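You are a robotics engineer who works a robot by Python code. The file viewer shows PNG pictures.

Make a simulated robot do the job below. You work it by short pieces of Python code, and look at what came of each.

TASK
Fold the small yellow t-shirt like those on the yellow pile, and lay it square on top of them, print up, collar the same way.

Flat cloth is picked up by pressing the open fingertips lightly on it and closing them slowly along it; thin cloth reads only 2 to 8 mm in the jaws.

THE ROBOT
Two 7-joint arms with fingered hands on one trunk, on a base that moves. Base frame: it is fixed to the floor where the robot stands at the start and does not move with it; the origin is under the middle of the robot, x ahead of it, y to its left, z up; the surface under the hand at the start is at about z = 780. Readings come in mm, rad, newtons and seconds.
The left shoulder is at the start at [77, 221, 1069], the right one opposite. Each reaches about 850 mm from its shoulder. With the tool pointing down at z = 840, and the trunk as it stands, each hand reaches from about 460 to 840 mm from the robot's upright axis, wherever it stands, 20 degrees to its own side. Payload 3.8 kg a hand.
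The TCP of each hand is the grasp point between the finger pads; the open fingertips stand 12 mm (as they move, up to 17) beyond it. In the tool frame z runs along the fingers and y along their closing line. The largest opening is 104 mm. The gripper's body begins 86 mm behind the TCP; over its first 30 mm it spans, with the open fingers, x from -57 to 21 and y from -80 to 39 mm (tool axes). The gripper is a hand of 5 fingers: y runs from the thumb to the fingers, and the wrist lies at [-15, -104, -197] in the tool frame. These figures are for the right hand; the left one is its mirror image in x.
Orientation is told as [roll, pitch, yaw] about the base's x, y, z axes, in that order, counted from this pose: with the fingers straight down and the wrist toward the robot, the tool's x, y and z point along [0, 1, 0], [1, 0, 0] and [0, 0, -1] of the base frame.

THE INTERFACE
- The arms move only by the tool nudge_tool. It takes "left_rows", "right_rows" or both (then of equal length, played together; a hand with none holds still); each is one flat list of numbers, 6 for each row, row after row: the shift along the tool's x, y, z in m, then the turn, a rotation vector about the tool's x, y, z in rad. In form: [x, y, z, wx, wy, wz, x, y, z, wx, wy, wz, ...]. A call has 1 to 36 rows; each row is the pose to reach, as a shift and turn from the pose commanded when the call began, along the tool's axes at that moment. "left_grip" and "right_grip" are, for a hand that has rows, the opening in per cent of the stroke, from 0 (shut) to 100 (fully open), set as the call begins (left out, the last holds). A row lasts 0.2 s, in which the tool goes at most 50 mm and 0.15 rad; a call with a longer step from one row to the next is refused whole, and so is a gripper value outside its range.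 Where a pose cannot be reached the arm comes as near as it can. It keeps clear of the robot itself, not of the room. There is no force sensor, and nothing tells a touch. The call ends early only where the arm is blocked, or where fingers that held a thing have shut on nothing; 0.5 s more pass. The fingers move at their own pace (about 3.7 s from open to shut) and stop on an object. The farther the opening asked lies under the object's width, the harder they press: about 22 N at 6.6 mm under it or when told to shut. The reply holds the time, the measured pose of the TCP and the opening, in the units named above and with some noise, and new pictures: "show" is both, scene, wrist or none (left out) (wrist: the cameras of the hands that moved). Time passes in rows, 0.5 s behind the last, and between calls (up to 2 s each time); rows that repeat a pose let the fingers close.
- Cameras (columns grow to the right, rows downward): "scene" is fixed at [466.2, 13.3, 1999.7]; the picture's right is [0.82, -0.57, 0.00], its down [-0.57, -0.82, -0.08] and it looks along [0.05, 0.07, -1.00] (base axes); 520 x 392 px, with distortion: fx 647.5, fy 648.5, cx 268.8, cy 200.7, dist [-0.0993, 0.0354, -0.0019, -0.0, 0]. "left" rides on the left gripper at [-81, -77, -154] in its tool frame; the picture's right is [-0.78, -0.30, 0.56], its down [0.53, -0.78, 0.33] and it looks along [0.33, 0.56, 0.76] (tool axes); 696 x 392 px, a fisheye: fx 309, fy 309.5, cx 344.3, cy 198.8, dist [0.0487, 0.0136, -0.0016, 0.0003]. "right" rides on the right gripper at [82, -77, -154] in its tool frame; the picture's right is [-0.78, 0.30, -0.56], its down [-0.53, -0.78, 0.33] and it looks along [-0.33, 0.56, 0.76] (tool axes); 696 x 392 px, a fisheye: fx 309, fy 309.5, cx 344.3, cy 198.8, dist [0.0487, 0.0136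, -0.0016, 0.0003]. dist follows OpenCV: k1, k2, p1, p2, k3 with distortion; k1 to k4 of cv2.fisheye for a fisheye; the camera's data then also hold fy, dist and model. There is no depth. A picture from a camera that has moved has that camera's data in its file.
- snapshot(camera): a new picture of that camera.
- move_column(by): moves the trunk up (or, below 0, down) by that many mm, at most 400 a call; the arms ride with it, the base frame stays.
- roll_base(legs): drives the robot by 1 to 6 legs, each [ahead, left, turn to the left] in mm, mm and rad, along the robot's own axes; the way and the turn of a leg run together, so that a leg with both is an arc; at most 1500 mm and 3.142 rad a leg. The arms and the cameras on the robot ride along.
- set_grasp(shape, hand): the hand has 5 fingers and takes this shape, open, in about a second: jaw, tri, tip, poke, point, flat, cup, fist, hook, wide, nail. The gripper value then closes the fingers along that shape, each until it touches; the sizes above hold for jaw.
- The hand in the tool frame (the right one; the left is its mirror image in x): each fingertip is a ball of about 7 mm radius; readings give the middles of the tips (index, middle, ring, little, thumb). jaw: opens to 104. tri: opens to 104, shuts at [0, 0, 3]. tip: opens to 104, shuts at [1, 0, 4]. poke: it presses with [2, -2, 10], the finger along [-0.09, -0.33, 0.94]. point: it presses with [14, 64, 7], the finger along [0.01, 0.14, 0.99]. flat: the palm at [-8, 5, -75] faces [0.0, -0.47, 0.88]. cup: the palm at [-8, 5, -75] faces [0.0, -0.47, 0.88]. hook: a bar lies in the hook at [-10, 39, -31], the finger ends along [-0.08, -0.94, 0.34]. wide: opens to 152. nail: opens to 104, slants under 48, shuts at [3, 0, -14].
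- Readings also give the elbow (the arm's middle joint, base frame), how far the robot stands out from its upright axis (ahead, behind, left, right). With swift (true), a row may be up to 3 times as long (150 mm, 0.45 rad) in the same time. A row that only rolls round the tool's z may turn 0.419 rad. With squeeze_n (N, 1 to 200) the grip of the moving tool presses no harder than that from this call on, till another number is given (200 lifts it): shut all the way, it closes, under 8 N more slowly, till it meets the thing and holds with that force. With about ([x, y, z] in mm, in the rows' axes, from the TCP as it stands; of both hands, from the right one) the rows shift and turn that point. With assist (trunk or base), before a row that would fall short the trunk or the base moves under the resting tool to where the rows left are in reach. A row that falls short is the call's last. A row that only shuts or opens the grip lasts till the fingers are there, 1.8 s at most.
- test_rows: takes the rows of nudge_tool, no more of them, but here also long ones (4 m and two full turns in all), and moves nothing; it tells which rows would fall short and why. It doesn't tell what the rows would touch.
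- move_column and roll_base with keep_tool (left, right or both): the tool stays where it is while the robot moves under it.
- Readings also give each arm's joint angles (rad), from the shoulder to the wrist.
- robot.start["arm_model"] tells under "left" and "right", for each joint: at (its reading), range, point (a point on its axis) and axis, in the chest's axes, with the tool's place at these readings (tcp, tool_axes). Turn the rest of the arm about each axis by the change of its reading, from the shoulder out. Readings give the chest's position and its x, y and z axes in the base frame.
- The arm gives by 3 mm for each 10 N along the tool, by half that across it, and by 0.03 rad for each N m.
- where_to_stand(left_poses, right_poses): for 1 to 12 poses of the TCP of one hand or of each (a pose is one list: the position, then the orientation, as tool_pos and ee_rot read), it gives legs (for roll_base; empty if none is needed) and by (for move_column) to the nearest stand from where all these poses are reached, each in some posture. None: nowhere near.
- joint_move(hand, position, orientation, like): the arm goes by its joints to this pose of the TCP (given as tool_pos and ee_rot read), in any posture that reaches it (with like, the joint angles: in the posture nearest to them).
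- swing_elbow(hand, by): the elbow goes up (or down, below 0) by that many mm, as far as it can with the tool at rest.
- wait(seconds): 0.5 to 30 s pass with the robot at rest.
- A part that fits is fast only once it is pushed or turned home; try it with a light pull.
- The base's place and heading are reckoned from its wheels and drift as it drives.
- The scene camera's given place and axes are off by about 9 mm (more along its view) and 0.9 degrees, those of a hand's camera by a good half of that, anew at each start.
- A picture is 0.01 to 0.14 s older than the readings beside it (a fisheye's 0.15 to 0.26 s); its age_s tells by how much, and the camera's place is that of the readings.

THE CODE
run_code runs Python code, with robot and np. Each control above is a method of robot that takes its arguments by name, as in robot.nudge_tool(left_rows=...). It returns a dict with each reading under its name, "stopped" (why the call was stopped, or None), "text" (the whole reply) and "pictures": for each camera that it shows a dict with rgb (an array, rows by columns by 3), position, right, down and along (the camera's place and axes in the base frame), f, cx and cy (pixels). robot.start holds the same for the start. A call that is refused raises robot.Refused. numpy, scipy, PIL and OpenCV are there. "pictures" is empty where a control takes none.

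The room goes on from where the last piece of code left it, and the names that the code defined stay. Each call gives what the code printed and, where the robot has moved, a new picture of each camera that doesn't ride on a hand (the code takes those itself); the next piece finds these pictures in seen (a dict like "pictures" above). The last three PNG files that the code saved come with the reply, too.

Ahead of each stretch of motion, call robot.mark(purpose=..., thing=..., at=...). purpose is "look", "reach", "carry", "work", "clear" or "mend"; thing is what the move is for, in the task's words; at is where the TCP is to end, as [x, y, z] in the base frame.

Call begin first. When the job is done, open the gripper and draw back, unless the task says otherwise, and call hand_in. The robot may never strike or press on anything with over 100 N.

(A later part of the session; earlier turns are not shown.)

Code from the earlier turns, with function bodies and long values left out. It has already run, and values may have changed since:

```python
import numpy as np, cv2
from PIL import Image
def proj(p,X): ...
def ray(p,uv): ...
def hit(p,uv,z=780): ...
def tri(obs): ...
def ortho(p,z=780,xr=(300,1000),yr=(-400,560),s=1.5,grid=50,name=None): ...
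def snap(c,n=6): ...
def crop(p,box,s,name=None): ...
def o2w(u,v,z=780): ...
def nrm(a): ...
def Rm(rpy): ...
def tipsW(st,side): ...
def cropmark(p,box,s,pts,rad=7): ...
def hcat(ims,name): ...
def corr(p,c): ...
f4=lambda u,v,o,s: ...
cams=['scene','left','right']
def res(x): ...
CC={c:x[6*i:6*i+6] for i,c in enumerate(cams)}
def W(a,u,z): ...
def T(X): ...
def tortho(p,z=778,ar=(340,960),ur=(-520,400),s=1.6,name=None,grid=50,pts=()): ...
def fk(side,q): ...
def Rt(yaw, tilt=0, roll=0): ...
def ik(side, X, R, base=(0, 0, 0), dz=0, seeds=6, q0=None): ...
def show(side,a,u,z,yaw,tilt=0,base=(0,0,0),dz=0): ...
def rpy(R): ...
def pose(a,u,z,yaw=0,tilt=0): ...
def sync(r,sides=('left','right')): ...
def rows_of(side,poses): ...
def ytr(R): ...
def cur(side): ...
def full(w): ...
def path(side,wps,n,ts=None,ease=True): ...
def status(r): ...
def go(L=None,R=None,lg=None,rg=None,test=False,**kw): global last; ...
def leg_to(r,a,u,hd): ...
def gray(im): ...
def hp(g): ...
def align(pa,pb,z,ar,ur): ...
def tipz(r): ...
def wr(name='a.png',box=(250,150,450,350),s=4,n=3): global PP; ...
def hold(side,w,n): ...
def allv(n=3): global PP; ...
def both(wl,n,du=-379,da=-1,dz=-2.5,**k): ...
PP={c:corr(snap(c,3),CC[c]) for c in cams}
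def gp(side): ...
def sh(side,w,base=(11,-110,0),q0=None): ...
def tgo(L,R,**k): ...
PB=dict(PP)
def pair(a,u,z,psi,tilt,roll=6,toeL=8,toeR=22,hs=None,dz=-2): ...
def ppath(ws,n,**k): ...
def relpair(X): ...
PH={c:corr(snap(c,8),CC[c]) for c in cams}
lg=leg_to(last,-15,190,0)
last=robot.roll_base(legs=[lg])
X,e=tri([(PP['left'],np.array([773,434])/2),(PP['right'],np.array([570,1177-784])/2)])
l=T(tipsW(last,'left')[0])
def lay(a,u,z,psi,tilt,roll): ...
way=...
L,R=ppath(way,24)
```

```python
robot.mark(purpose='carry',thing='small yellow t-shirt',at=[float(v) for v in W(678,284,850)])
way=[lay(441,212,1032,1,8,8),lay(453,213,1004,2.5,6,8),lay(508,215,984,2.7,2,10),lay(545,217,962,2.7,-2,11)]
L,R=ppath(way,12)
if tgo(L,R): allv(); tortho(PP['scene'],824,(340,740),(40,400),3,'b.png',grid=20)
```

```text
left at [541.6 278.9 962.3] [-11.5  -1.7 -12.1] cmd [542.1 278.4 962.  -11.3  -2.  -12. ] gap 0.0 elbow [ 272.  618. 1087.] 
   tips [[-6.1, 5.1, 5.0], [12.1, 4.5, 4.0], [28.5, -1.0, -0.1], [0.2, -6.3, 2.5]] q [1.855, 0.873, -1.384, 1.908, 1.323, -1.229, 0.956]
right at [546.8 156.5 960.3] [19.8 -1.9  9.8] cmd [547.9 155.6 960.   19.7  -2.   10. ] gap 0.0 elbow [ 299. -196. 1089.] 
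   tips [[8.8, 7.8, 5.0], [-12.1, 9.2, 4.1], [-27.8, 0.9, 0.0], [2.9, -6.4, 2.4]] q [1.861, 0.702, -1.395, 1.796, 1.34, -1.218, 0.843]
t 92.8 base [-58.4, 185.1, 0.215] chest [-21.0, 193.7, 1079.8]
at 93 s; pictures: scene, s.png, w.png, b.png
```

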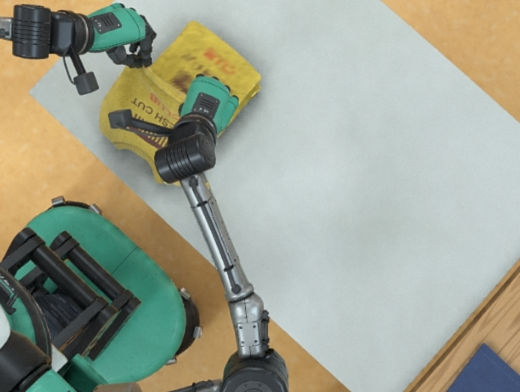

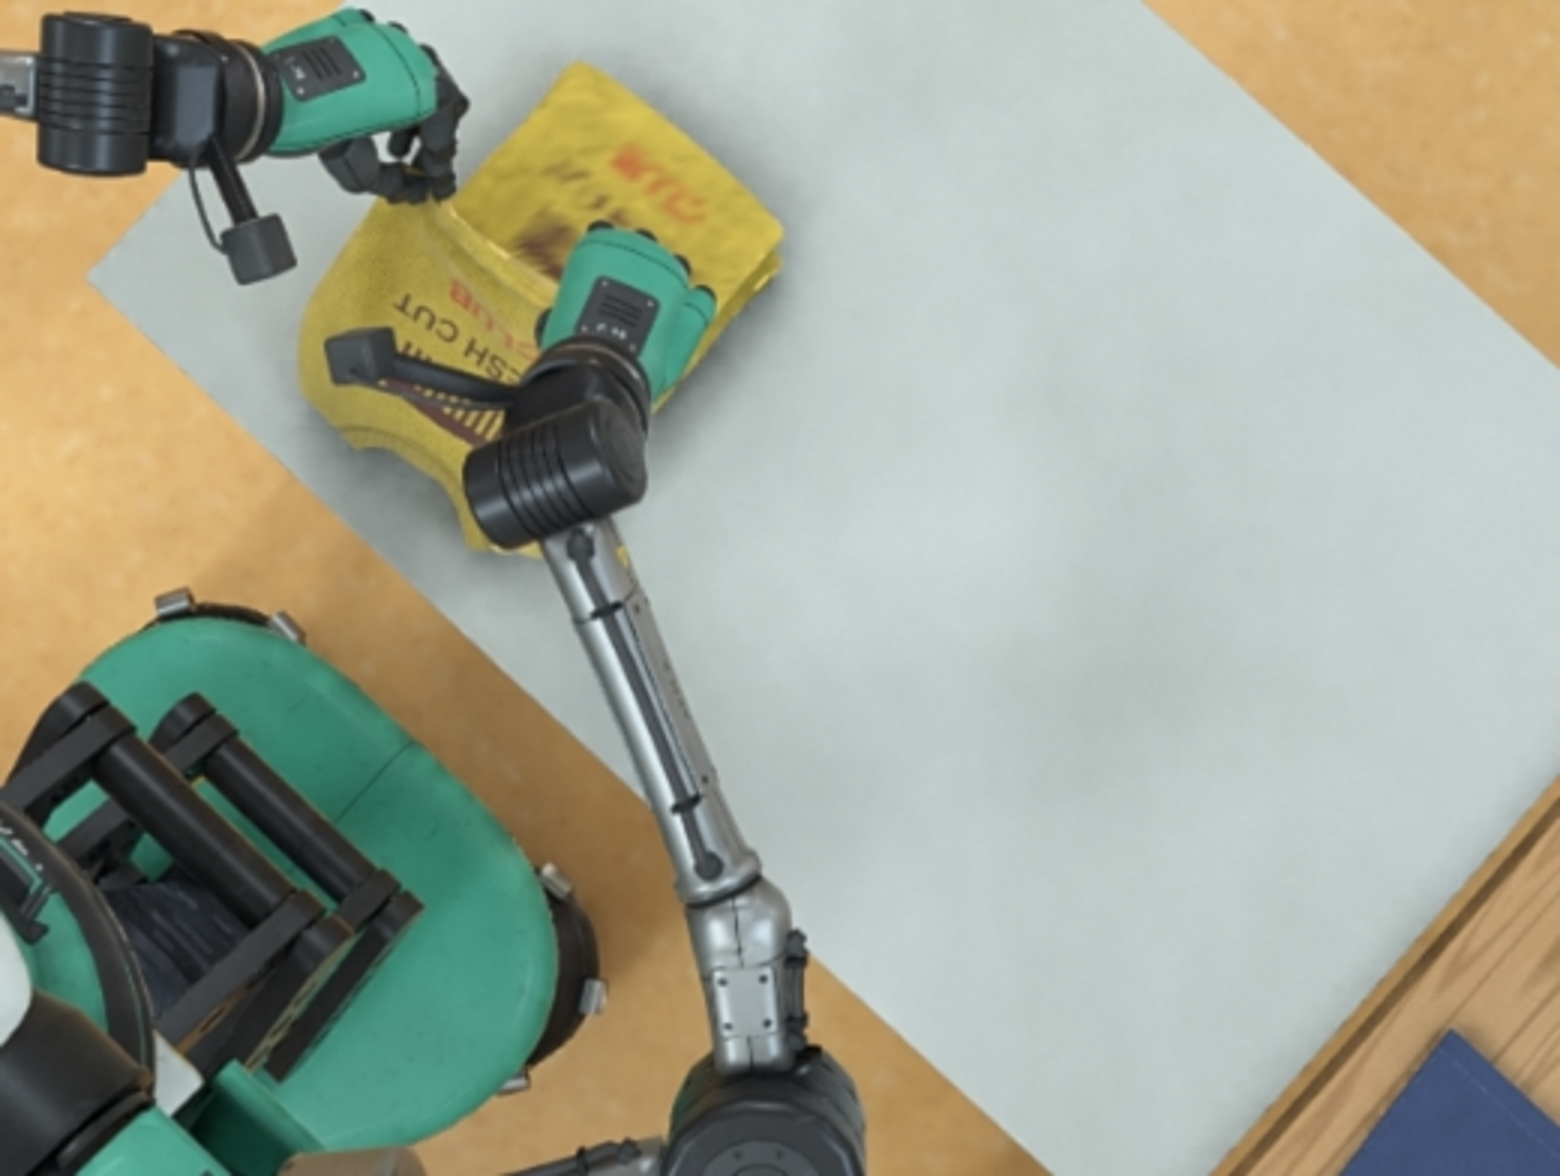

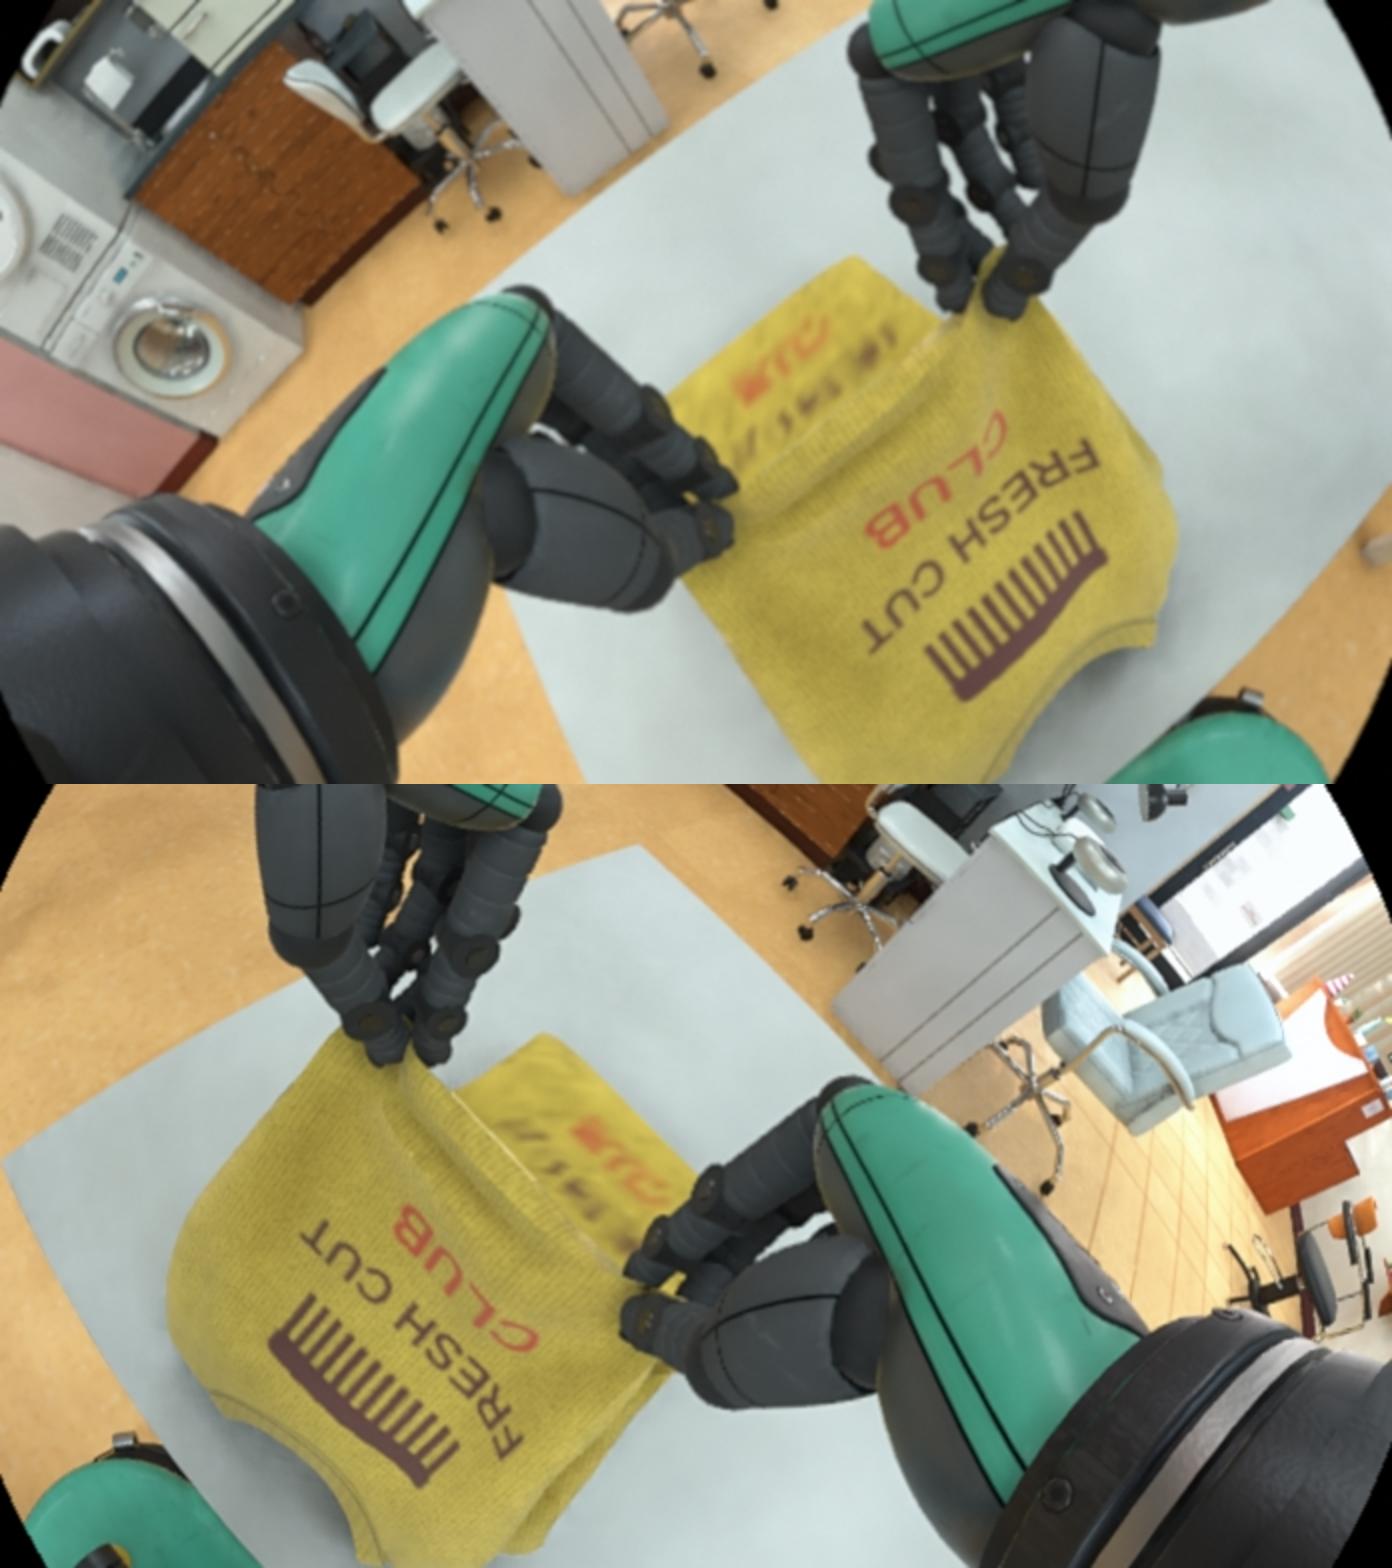

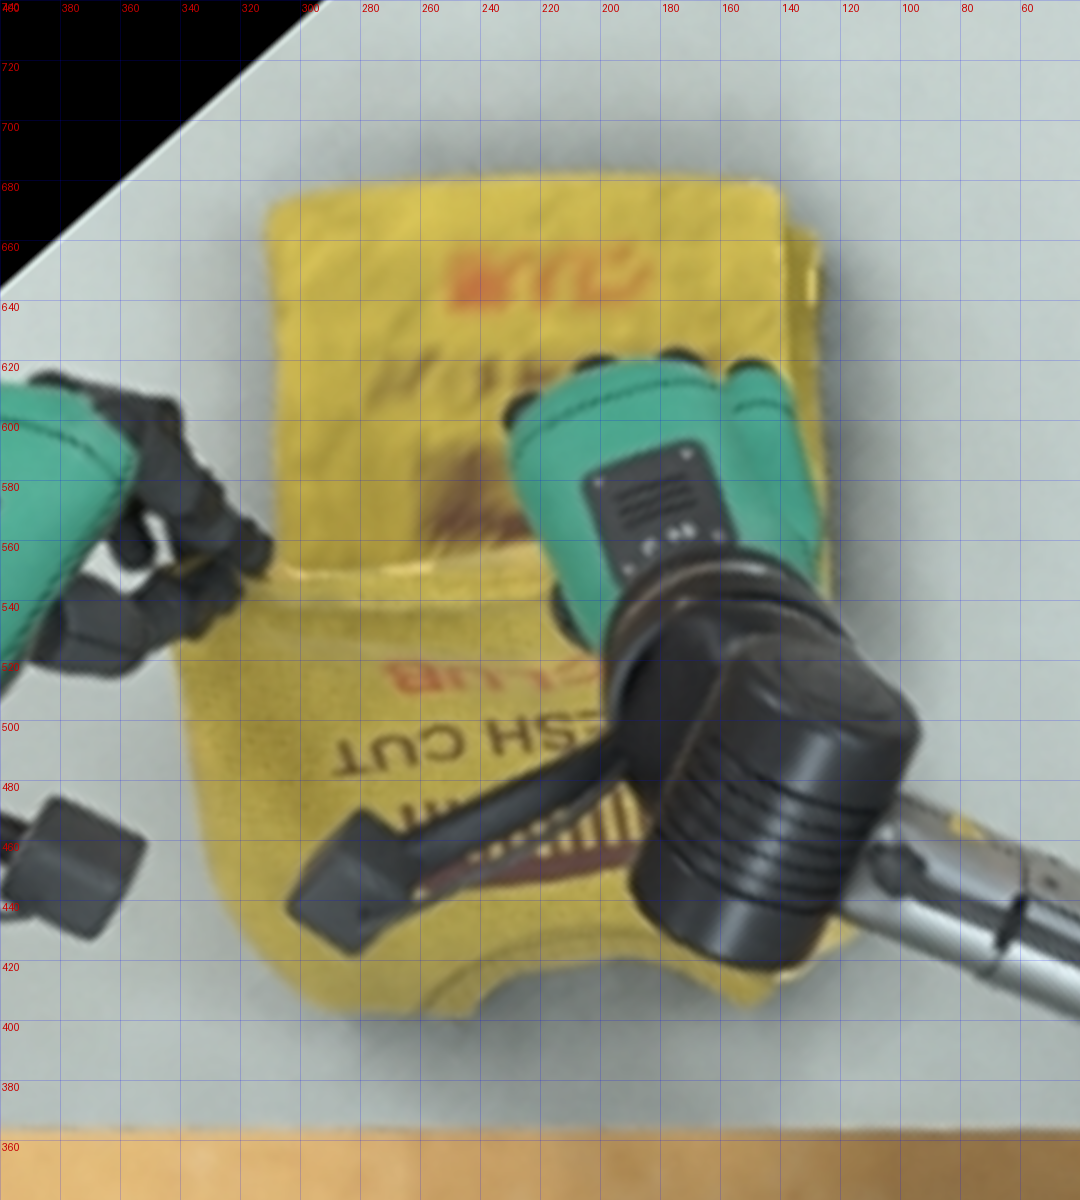

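```python
way=[lay(600,220,925,2.7,-9,13),lay(645,222,888,2.7,-15,14),lay(674,223,862,2.7,-20,15)]
L,R=ppath(way,11)
if tgo(L,R): allv(); tortho(PP['scene'],845,(380,780),(40,400),3,'b.png',grid=20)
```

```text
left at [670.2 284.8 862.9] [-11.1 -19.7 -15.9] cmd [671.1 284.4 862.  -11.3 -20.  -16. ] gap 0.0 elbow [ 345.  487. 1056.] 
   tips [[-6.1, 5.1, 5.0], [12.1, 4.5, 4.0], [28.5, -1.0, -0.1], [0.5, -5.6, 1.6]] q [1.738, 0.356, -1.405, 0.848, 1.555, -1.269, 0.415]
right at [675.5 161.8 860.5] [ 19.8 -20.   14.1] cmd [676.9 161.6 860.   19.7 -20.   14. ] gap 0.0 elbow [ 352.  -11. 1064.] 
   tips [[8.8, 7.8, 5.0], [-12.1, 9.2, 4.1], [-27.8, 0.9, 0.0], [2.9, -6.4, 2.4]] q [1.766, 0.037, -1.388, 0.456, 1.574, -1.297, 0.159]
t 95.8 base [-58.5, 185.1, 0.215] chest [-21.1, 193.0, 1079.0]
at 97 s; pictures: scene, s.png, w.png, b.png
```

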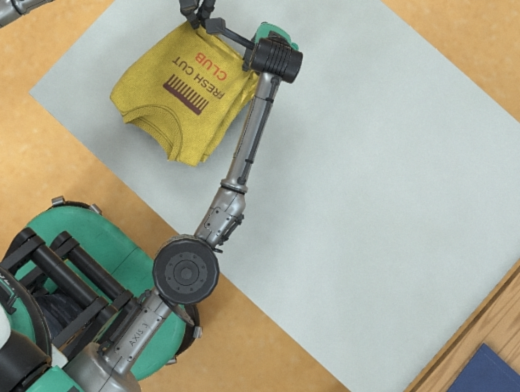

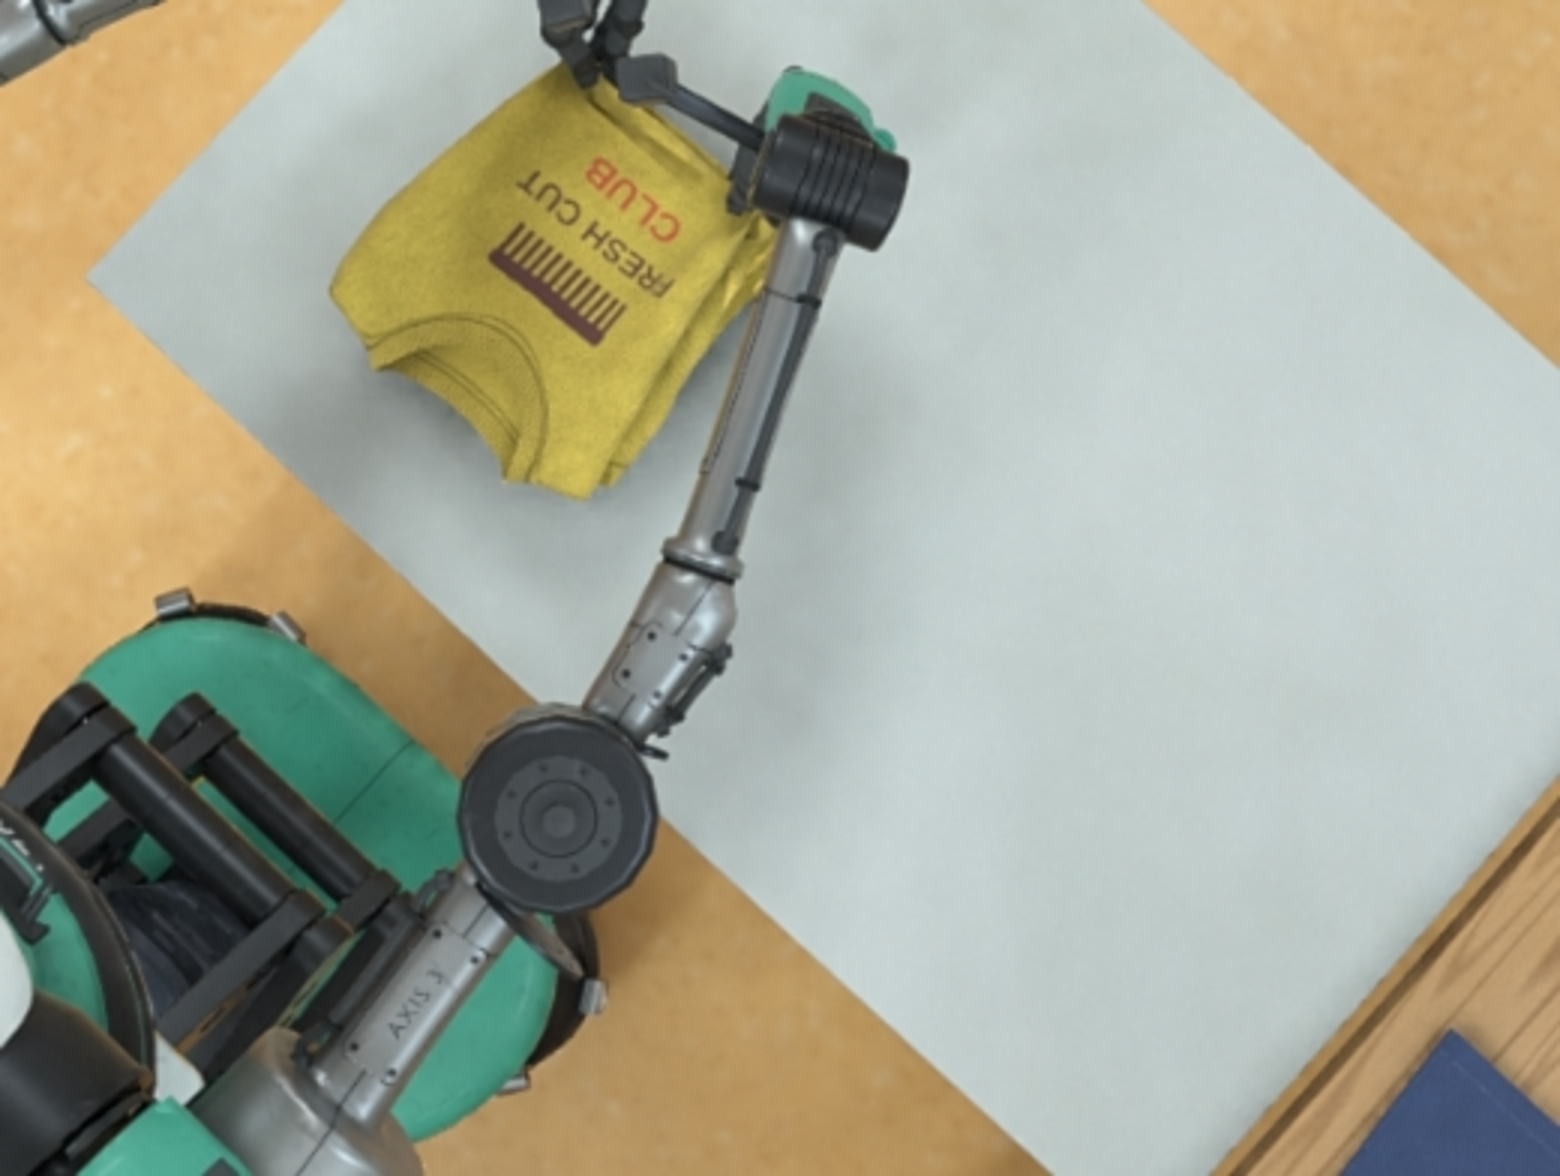

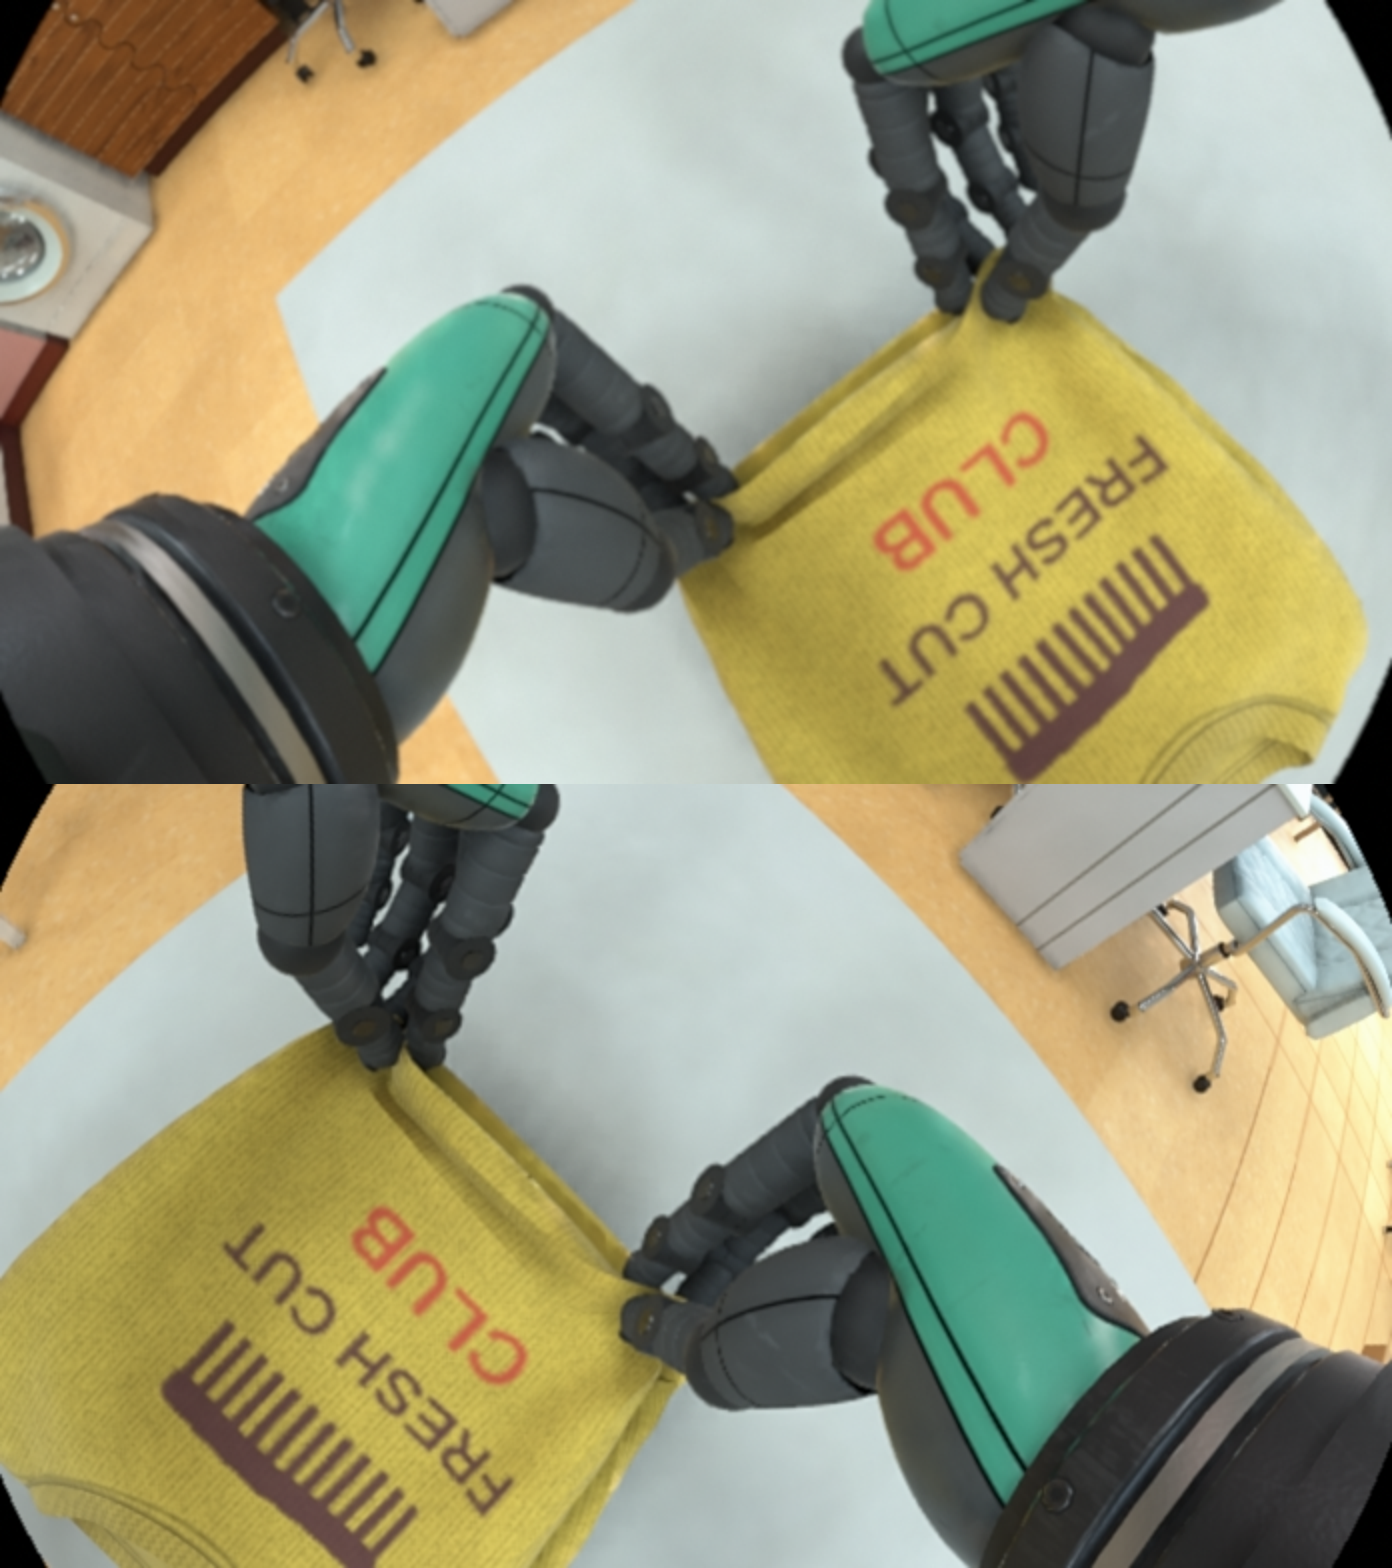

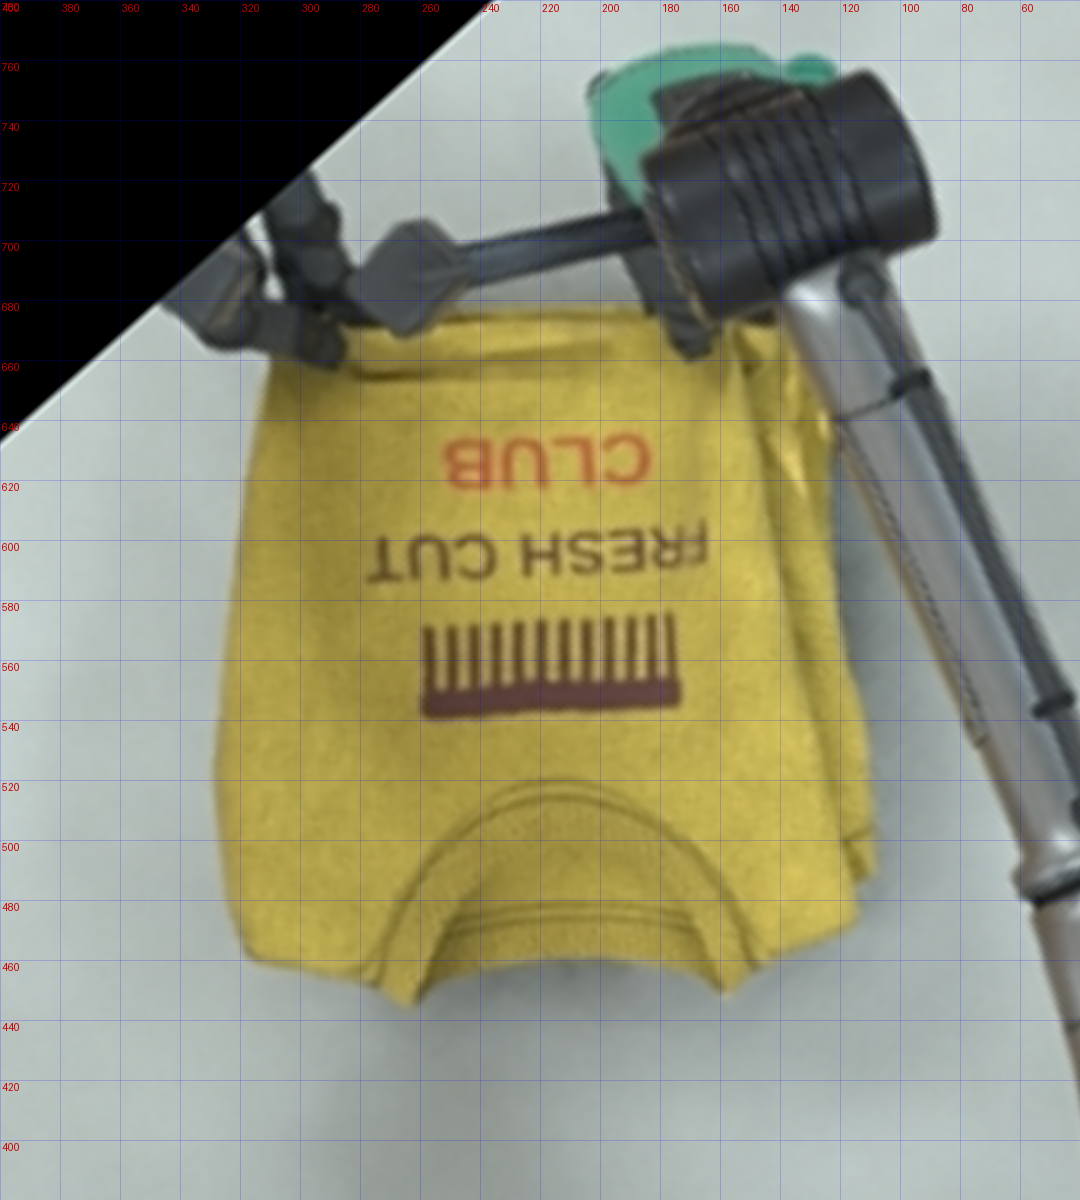

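```python
L,R=ppath([lay(682,222,855,2.7,-18,15)],3)
if tgo(L,R):
    robot.mark(purpose='clear',thing='small yellow t-shirt',at=[float(v) for v in W(690,330,930)])
    way=[lay(691,222,857,2.7,-13,15),lay(708,223,861,2.7,-5,14),pair(690,223,935,2.7,4,10,14,17,hs=105)]
    L,R=ppath(way,12,ts=[.33,.58,1],ease=False)
    if tgo(L,R,lg=24,rg=24): allv(5); tortho(PP['scene'],845,(380,780),(40,400),3,'b.png',grid=20)
```

```text
left at [677.4 283.9 857.6] [-11.1 -17.9 -15.9] cmd [679.1 283.4 855.  -11.3 -18.  -16. ] gap 0.0 elbow [ 346.  484. 1053.] 
   tips [[-6.1, 5.1, 5.0], [12.1, 4.8, 3.2], [28.5, -1.0, -0.1], [0.5, -5.6, 1.6]] q [1.726, 0.347, -1.401, 0.833, 1.541, -1.232, 0.4]
right at [682.8 161.1 854.3] [ 19.8 -18.1  14.1] cmd [684.9 160.6 853.   19.7 -18.   14. ] gap 0.0 elbow [ 352.  -10. 1060.] 
   tips [[8.8, 7.8, 5.0], [-10.7, 10.2, 3.9], [-27.8, 0.9, 0.0], [2.9, -6.4, 2.4]] q [1.752, 0.033, -1.381, 0.438, 1.567, -1.255, 0.134]
t 99.8 base [-58.5, 185.1, 0.217] chest [-21.9, 193.0, 1079.3]
left at [683.9 327.6 936.6] [-11.5   4.1 -11. ] cmd [685.1 327.9 935.  -11.3   4.  -11. ] gap 26.0 elbow [ 304.  579. 1075.] 
   tips [[-6.4, 19.7, 4.0], [11.3, 19.7, 4.3], [27.2, 19.9, -0.2], [-0.4, -21.3, 2.6]] q [1.806, 0.703, -1.429, 1.363, 1.353, -0.993, 0.567]
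right at [694.3 118.7 933.4] [19.8  3.9  9. ] cmd [694.9 118.1 933.   19.7   4.    9. ] gap 27.6 elbow [ 328. -146. 1075.] 
   tips [[6.1, 20.3, 4.3], [-10.4, 20.1, 3.8], [-27.7, 20.3, 0.0], [0.1, -20.8, 2.9]] q [1.805, 0.508, -1.419, 1.199, 1.395, -0.991, 0.414]
t 103.3 base [-58.5, 185.1, 0.215] chest [-20.8, 193.5, 1079.6]
at 103 s; pictures: scene, s.png, w.png, b.png
```

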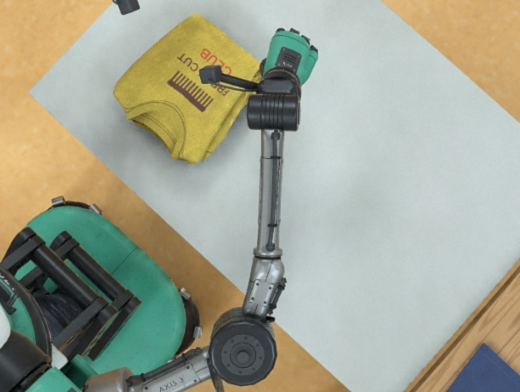

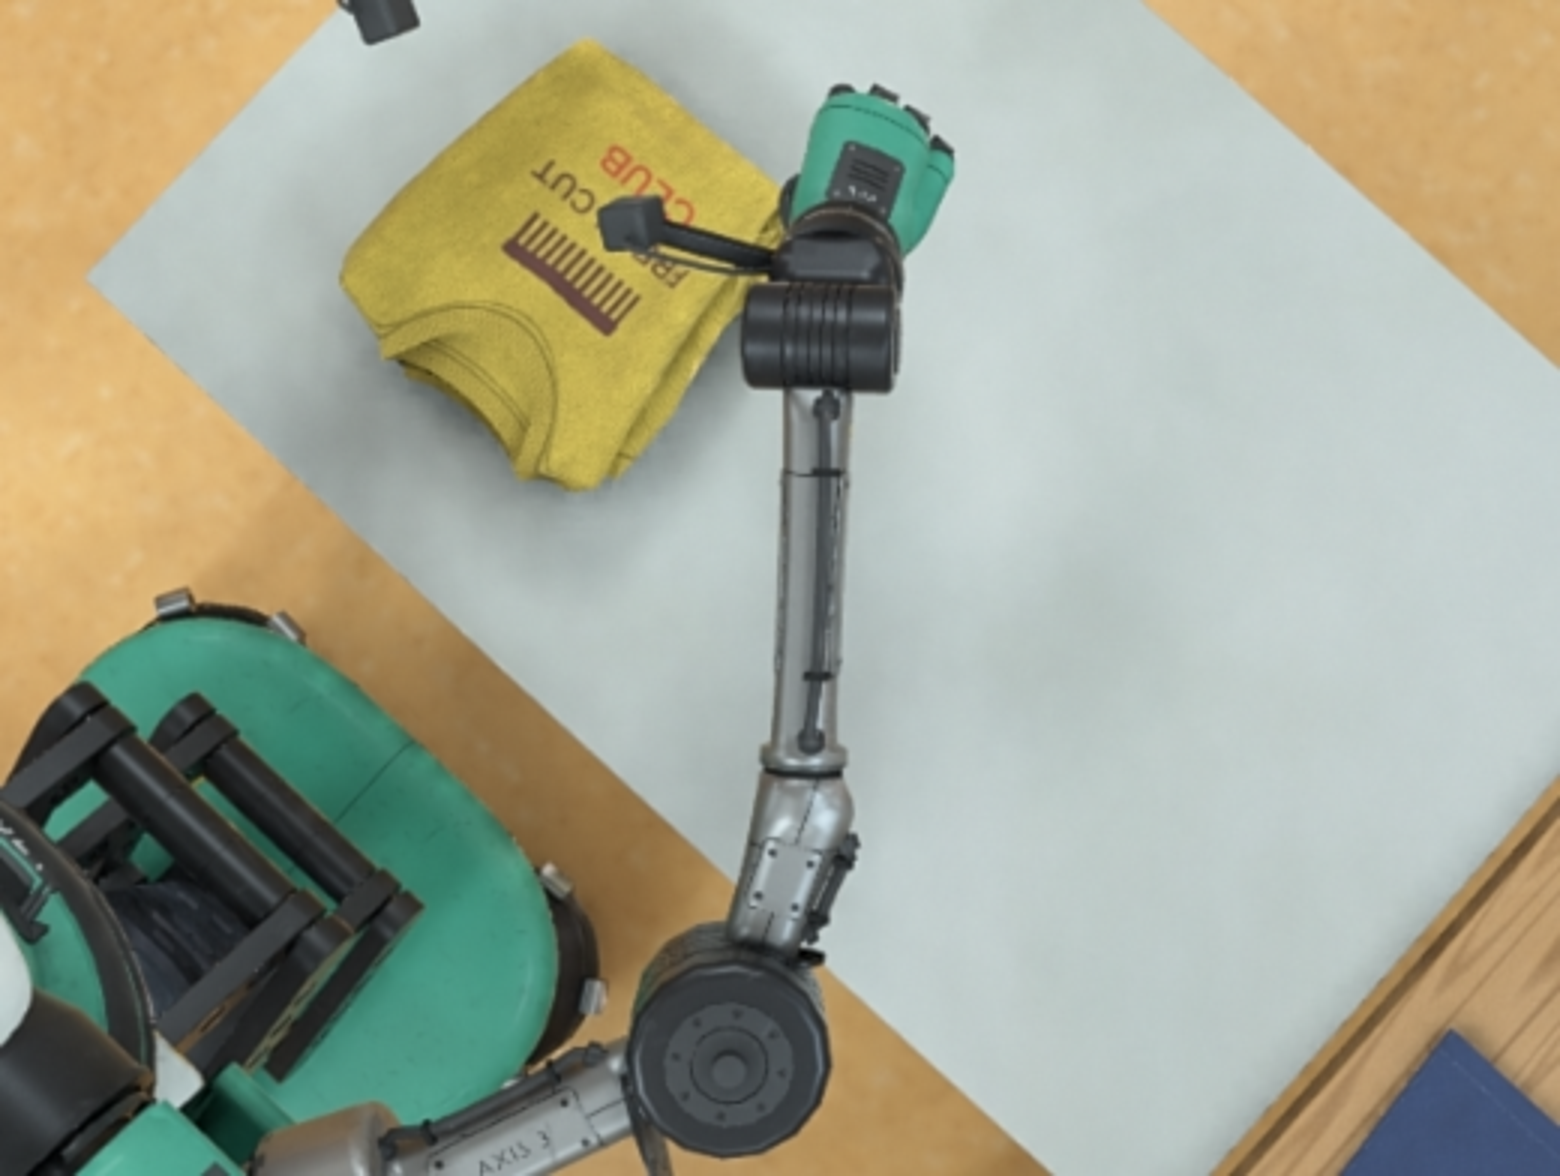

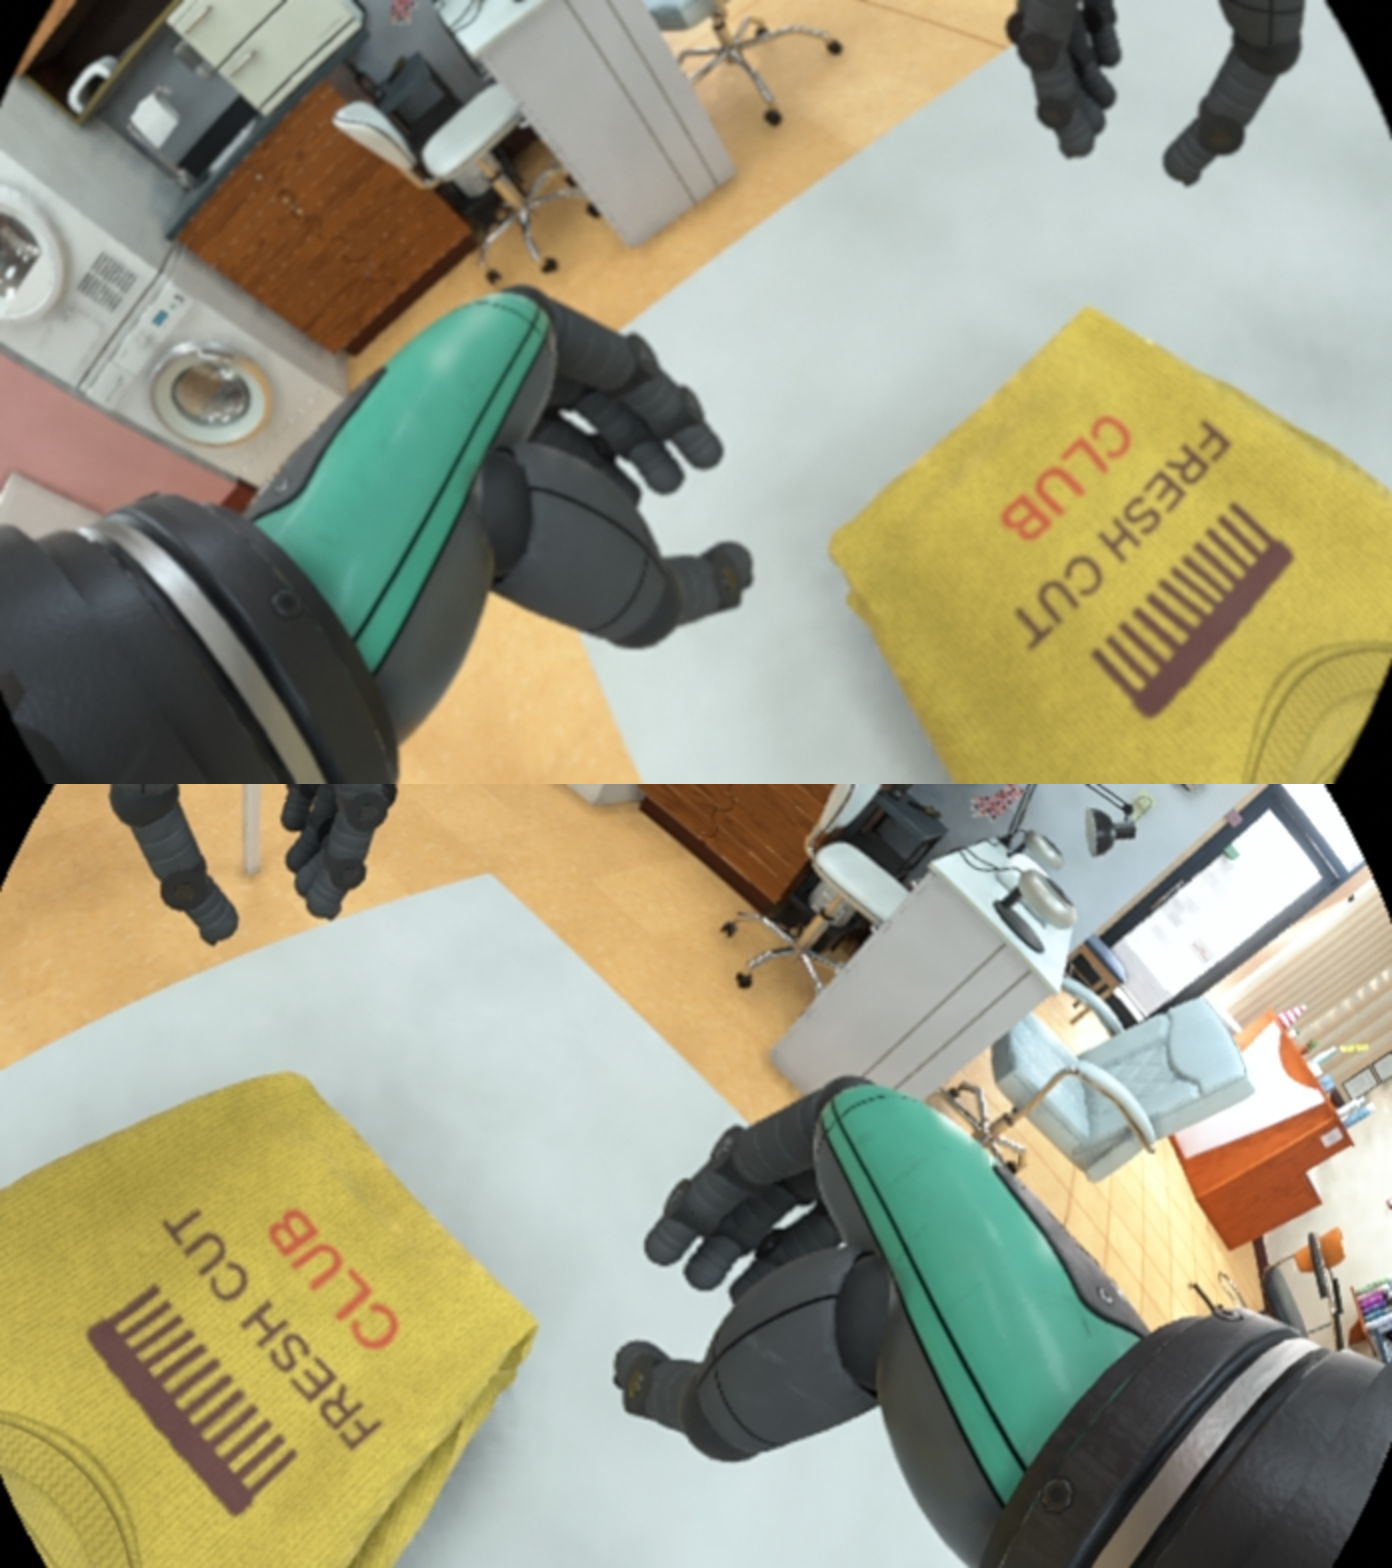

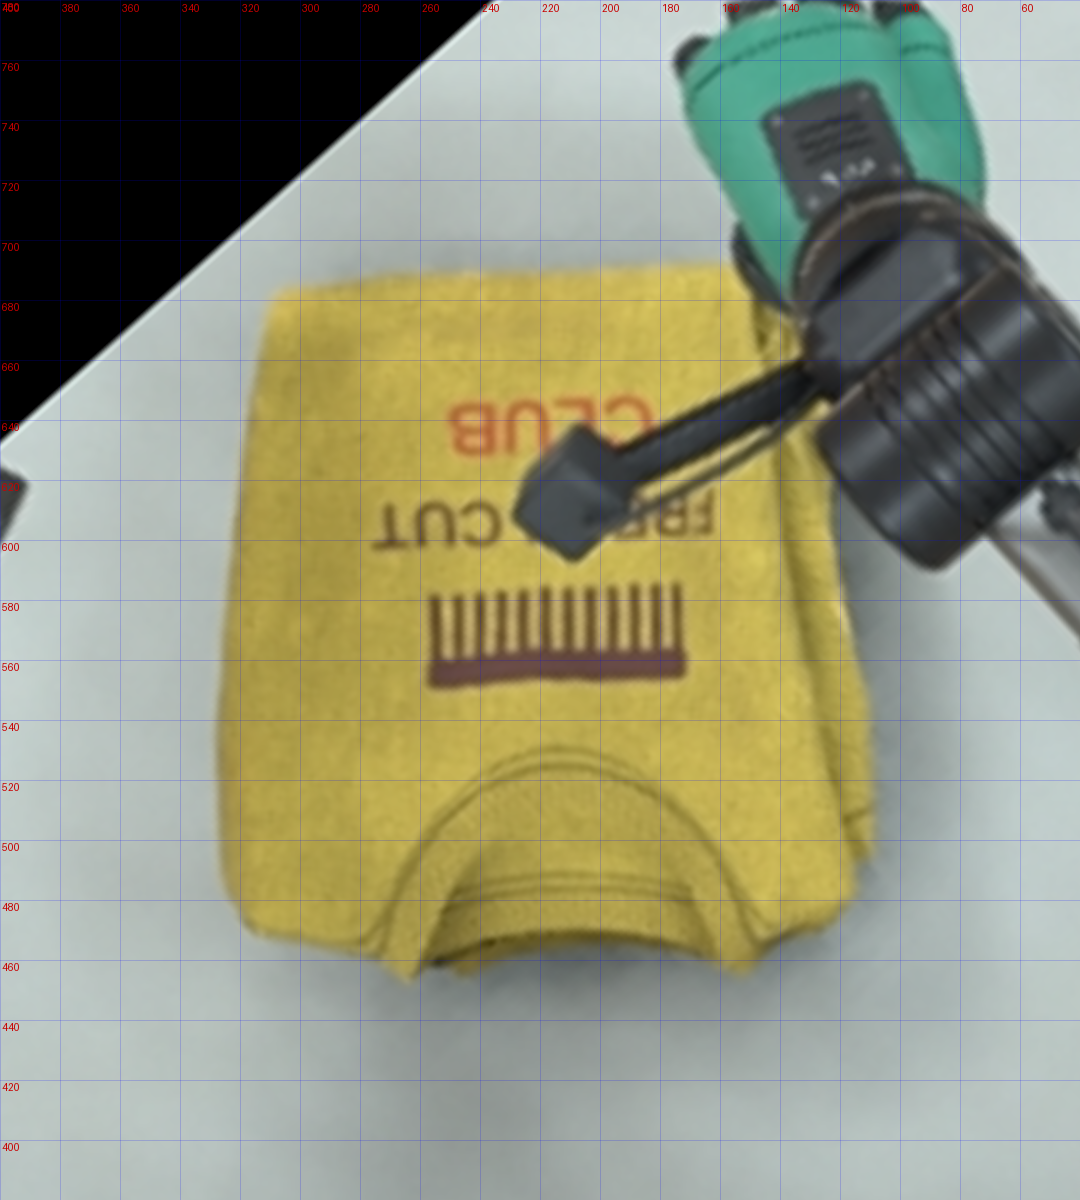

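```python
for nm,a,b,s in [('B',(1022,520),(290,1232),(617,160)),('T',(1033,628),(183,1228),(545,170)),('F',(1210,440),(358,1428),None),('combT',(1148,715),(90,1332),(503,250)),('combF',(1292,555),(238,1514),(612,334)),('neckline',(1300,662),(85,1455),(510,308)),('FR',(1088,308),(535,1327),None),('FL',(832,540),(295,1074),(587,40))]:
    o=[(PP['left'],np.array(a)/2-.5),(PP['right'],np.array([b[0],b[1]-784])/2-.5)]
    X,e=tri(o); print(nm,T(X).round(1),np.abs(e).max(), T(hit(PP['scene'],np.array(s)/3-.5,X[2])).round(1) if s else '')
PF=dict(PP)
def ymask(im):
    a=np.array(im).astype(float); return (a[...,0]-a[...,2]>55)&(a[...,0]-a[...,1]<28)
A=tortho(PB['scene'] if False else PH['scene'],818,(420,720),(80,360),4,grid=0)
B=tortho(PP['scene'],843,(420,720),(80,360),4,grid=20)
cs,_=cv2.findContours(ymask(A).astype(np.uint8),cv2.RETR_EXTERNAL,cv2.CHAIN_APPROX_NONE); c=max(cs,key=cv2.contourArea)
b=np.array(B); cv2.drawContours(b,[c],-1,(255,0,0),1); Image.fromarray(b).save('a.png')
r=cv2.minAreaRect(c); print('pile rect',np.array(r[1])/4,r[2],cv2.contourArea(c)/16)
cs,_=cv2.findContours(ymask(tortho(PP['scene'],843,(420,720),(80,360),4,grid=0)).astype(np.uint8),cv2.RETR_EXTERNAL,cv2.CHAIN_APPROX_NONE); c2=max(cs,key=cv2.contourArea)
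r=cv2.minAreaRect(c2); print('shirt rect',np.array(r[1])/4,r[2],cv2.contourArea(c2)/16)
```

```text
B [639.6 235.9 851.4] 0.3 [637.1 240.3 851.4]
T [604.9 260.8 856.1] 0.6 [602.7 267.1 856.1]
F [610.4 159.4 860.4] 0.3 
combT [554.4 248.5 856.4] 0.9 [549.9 252.1 856.4]
combF [557.8 166.  852.4] 1.0 [556.7 169.4 852.4]
neckline [536.1 205.9 883.6] 1.2 [525.2 217.3 883.6]
FR [691.1 142.5 851.1] 0.4 
FL [684.7 301.1 847.9] 0.3 [680.5 306.5 847.9]
pile rect [228.741 185.789] 87.99044799804688 38752.5
shirt rect [236.01  217.058] 88.63607025146484 40686.1875
at 103 s; pictures: a.png
```

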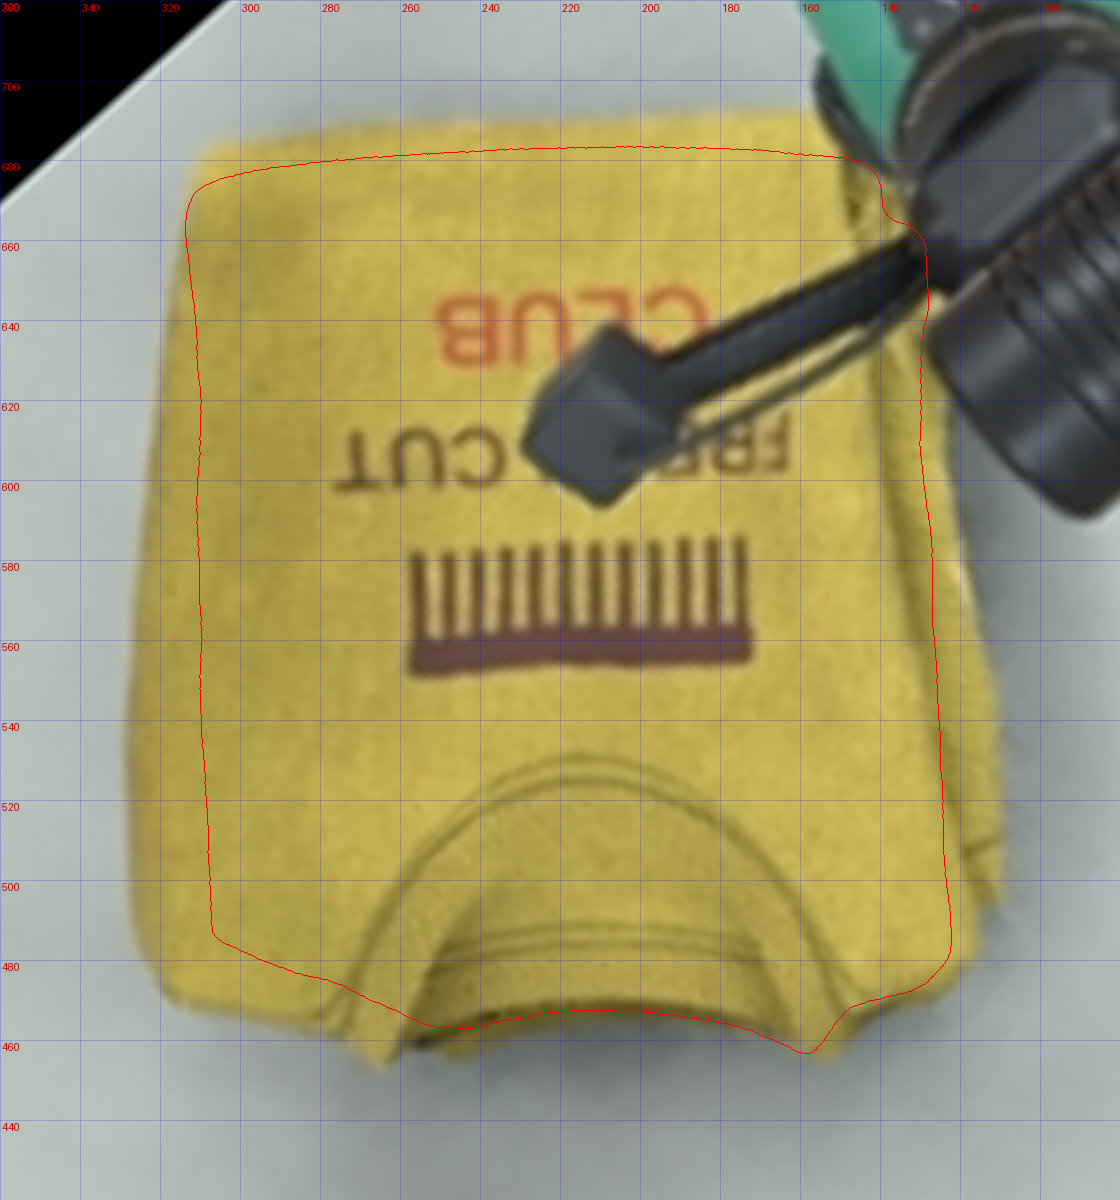

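```python
robot.mark(purpose='reach',thing='sides of the folded t-shirt',at=[float(v) for v in W(503,350,838)])
L=path('left',[(590,375,910,-50,10,-5),(503,375,842,-87,15,0)],16); R=path('right',[(595,68,908,57,10,4),(508,58,840,93,15,0)],16)
if tgo(L,R):
    allv(5); tortho(PP['scene'],843,(420,720),(40,400),3.2,'b.png',grid=20)
```

```text
left at [502.4 375.1 843.4] [-87.   15.2   0.1] cmd [503. 375. 842. -87.  15.   0.] gap 25.9 elbow [ 208.  662. 1013.] 
   tips [[-6.4, 19.7, 4.0], [11.3, 19.7, 4.3], [27.2, 19.9, -0.2], [-0.4, -21.3, 2.6]] q [1.353, 1.105, -1.176, 1.644, 2.203, -1.138, -1.208]
right at [508.3  58.3 840.4] [92.7 14.9  0. ] cmd [508.  58. 840.  93.  15.  -0.] gap 27.6 elbow [ 240. -247.  998.] 
   tips [[6.1, 20.3, 4.3], [-10.4, 20.1, 3.8], [-27.7, 20.3, 0.0], [0.1, -20.8, 2.9]] q [1.368, 0.934, -1.169, 1.574, 2.136, -1.19, -1.19]
t 107.6 base [-58.5, 185.1, 0.215] chest [-21.1, 193.4, 1079.6]
at 108 s; pictures: scene, s.png, w.png, b.png
```

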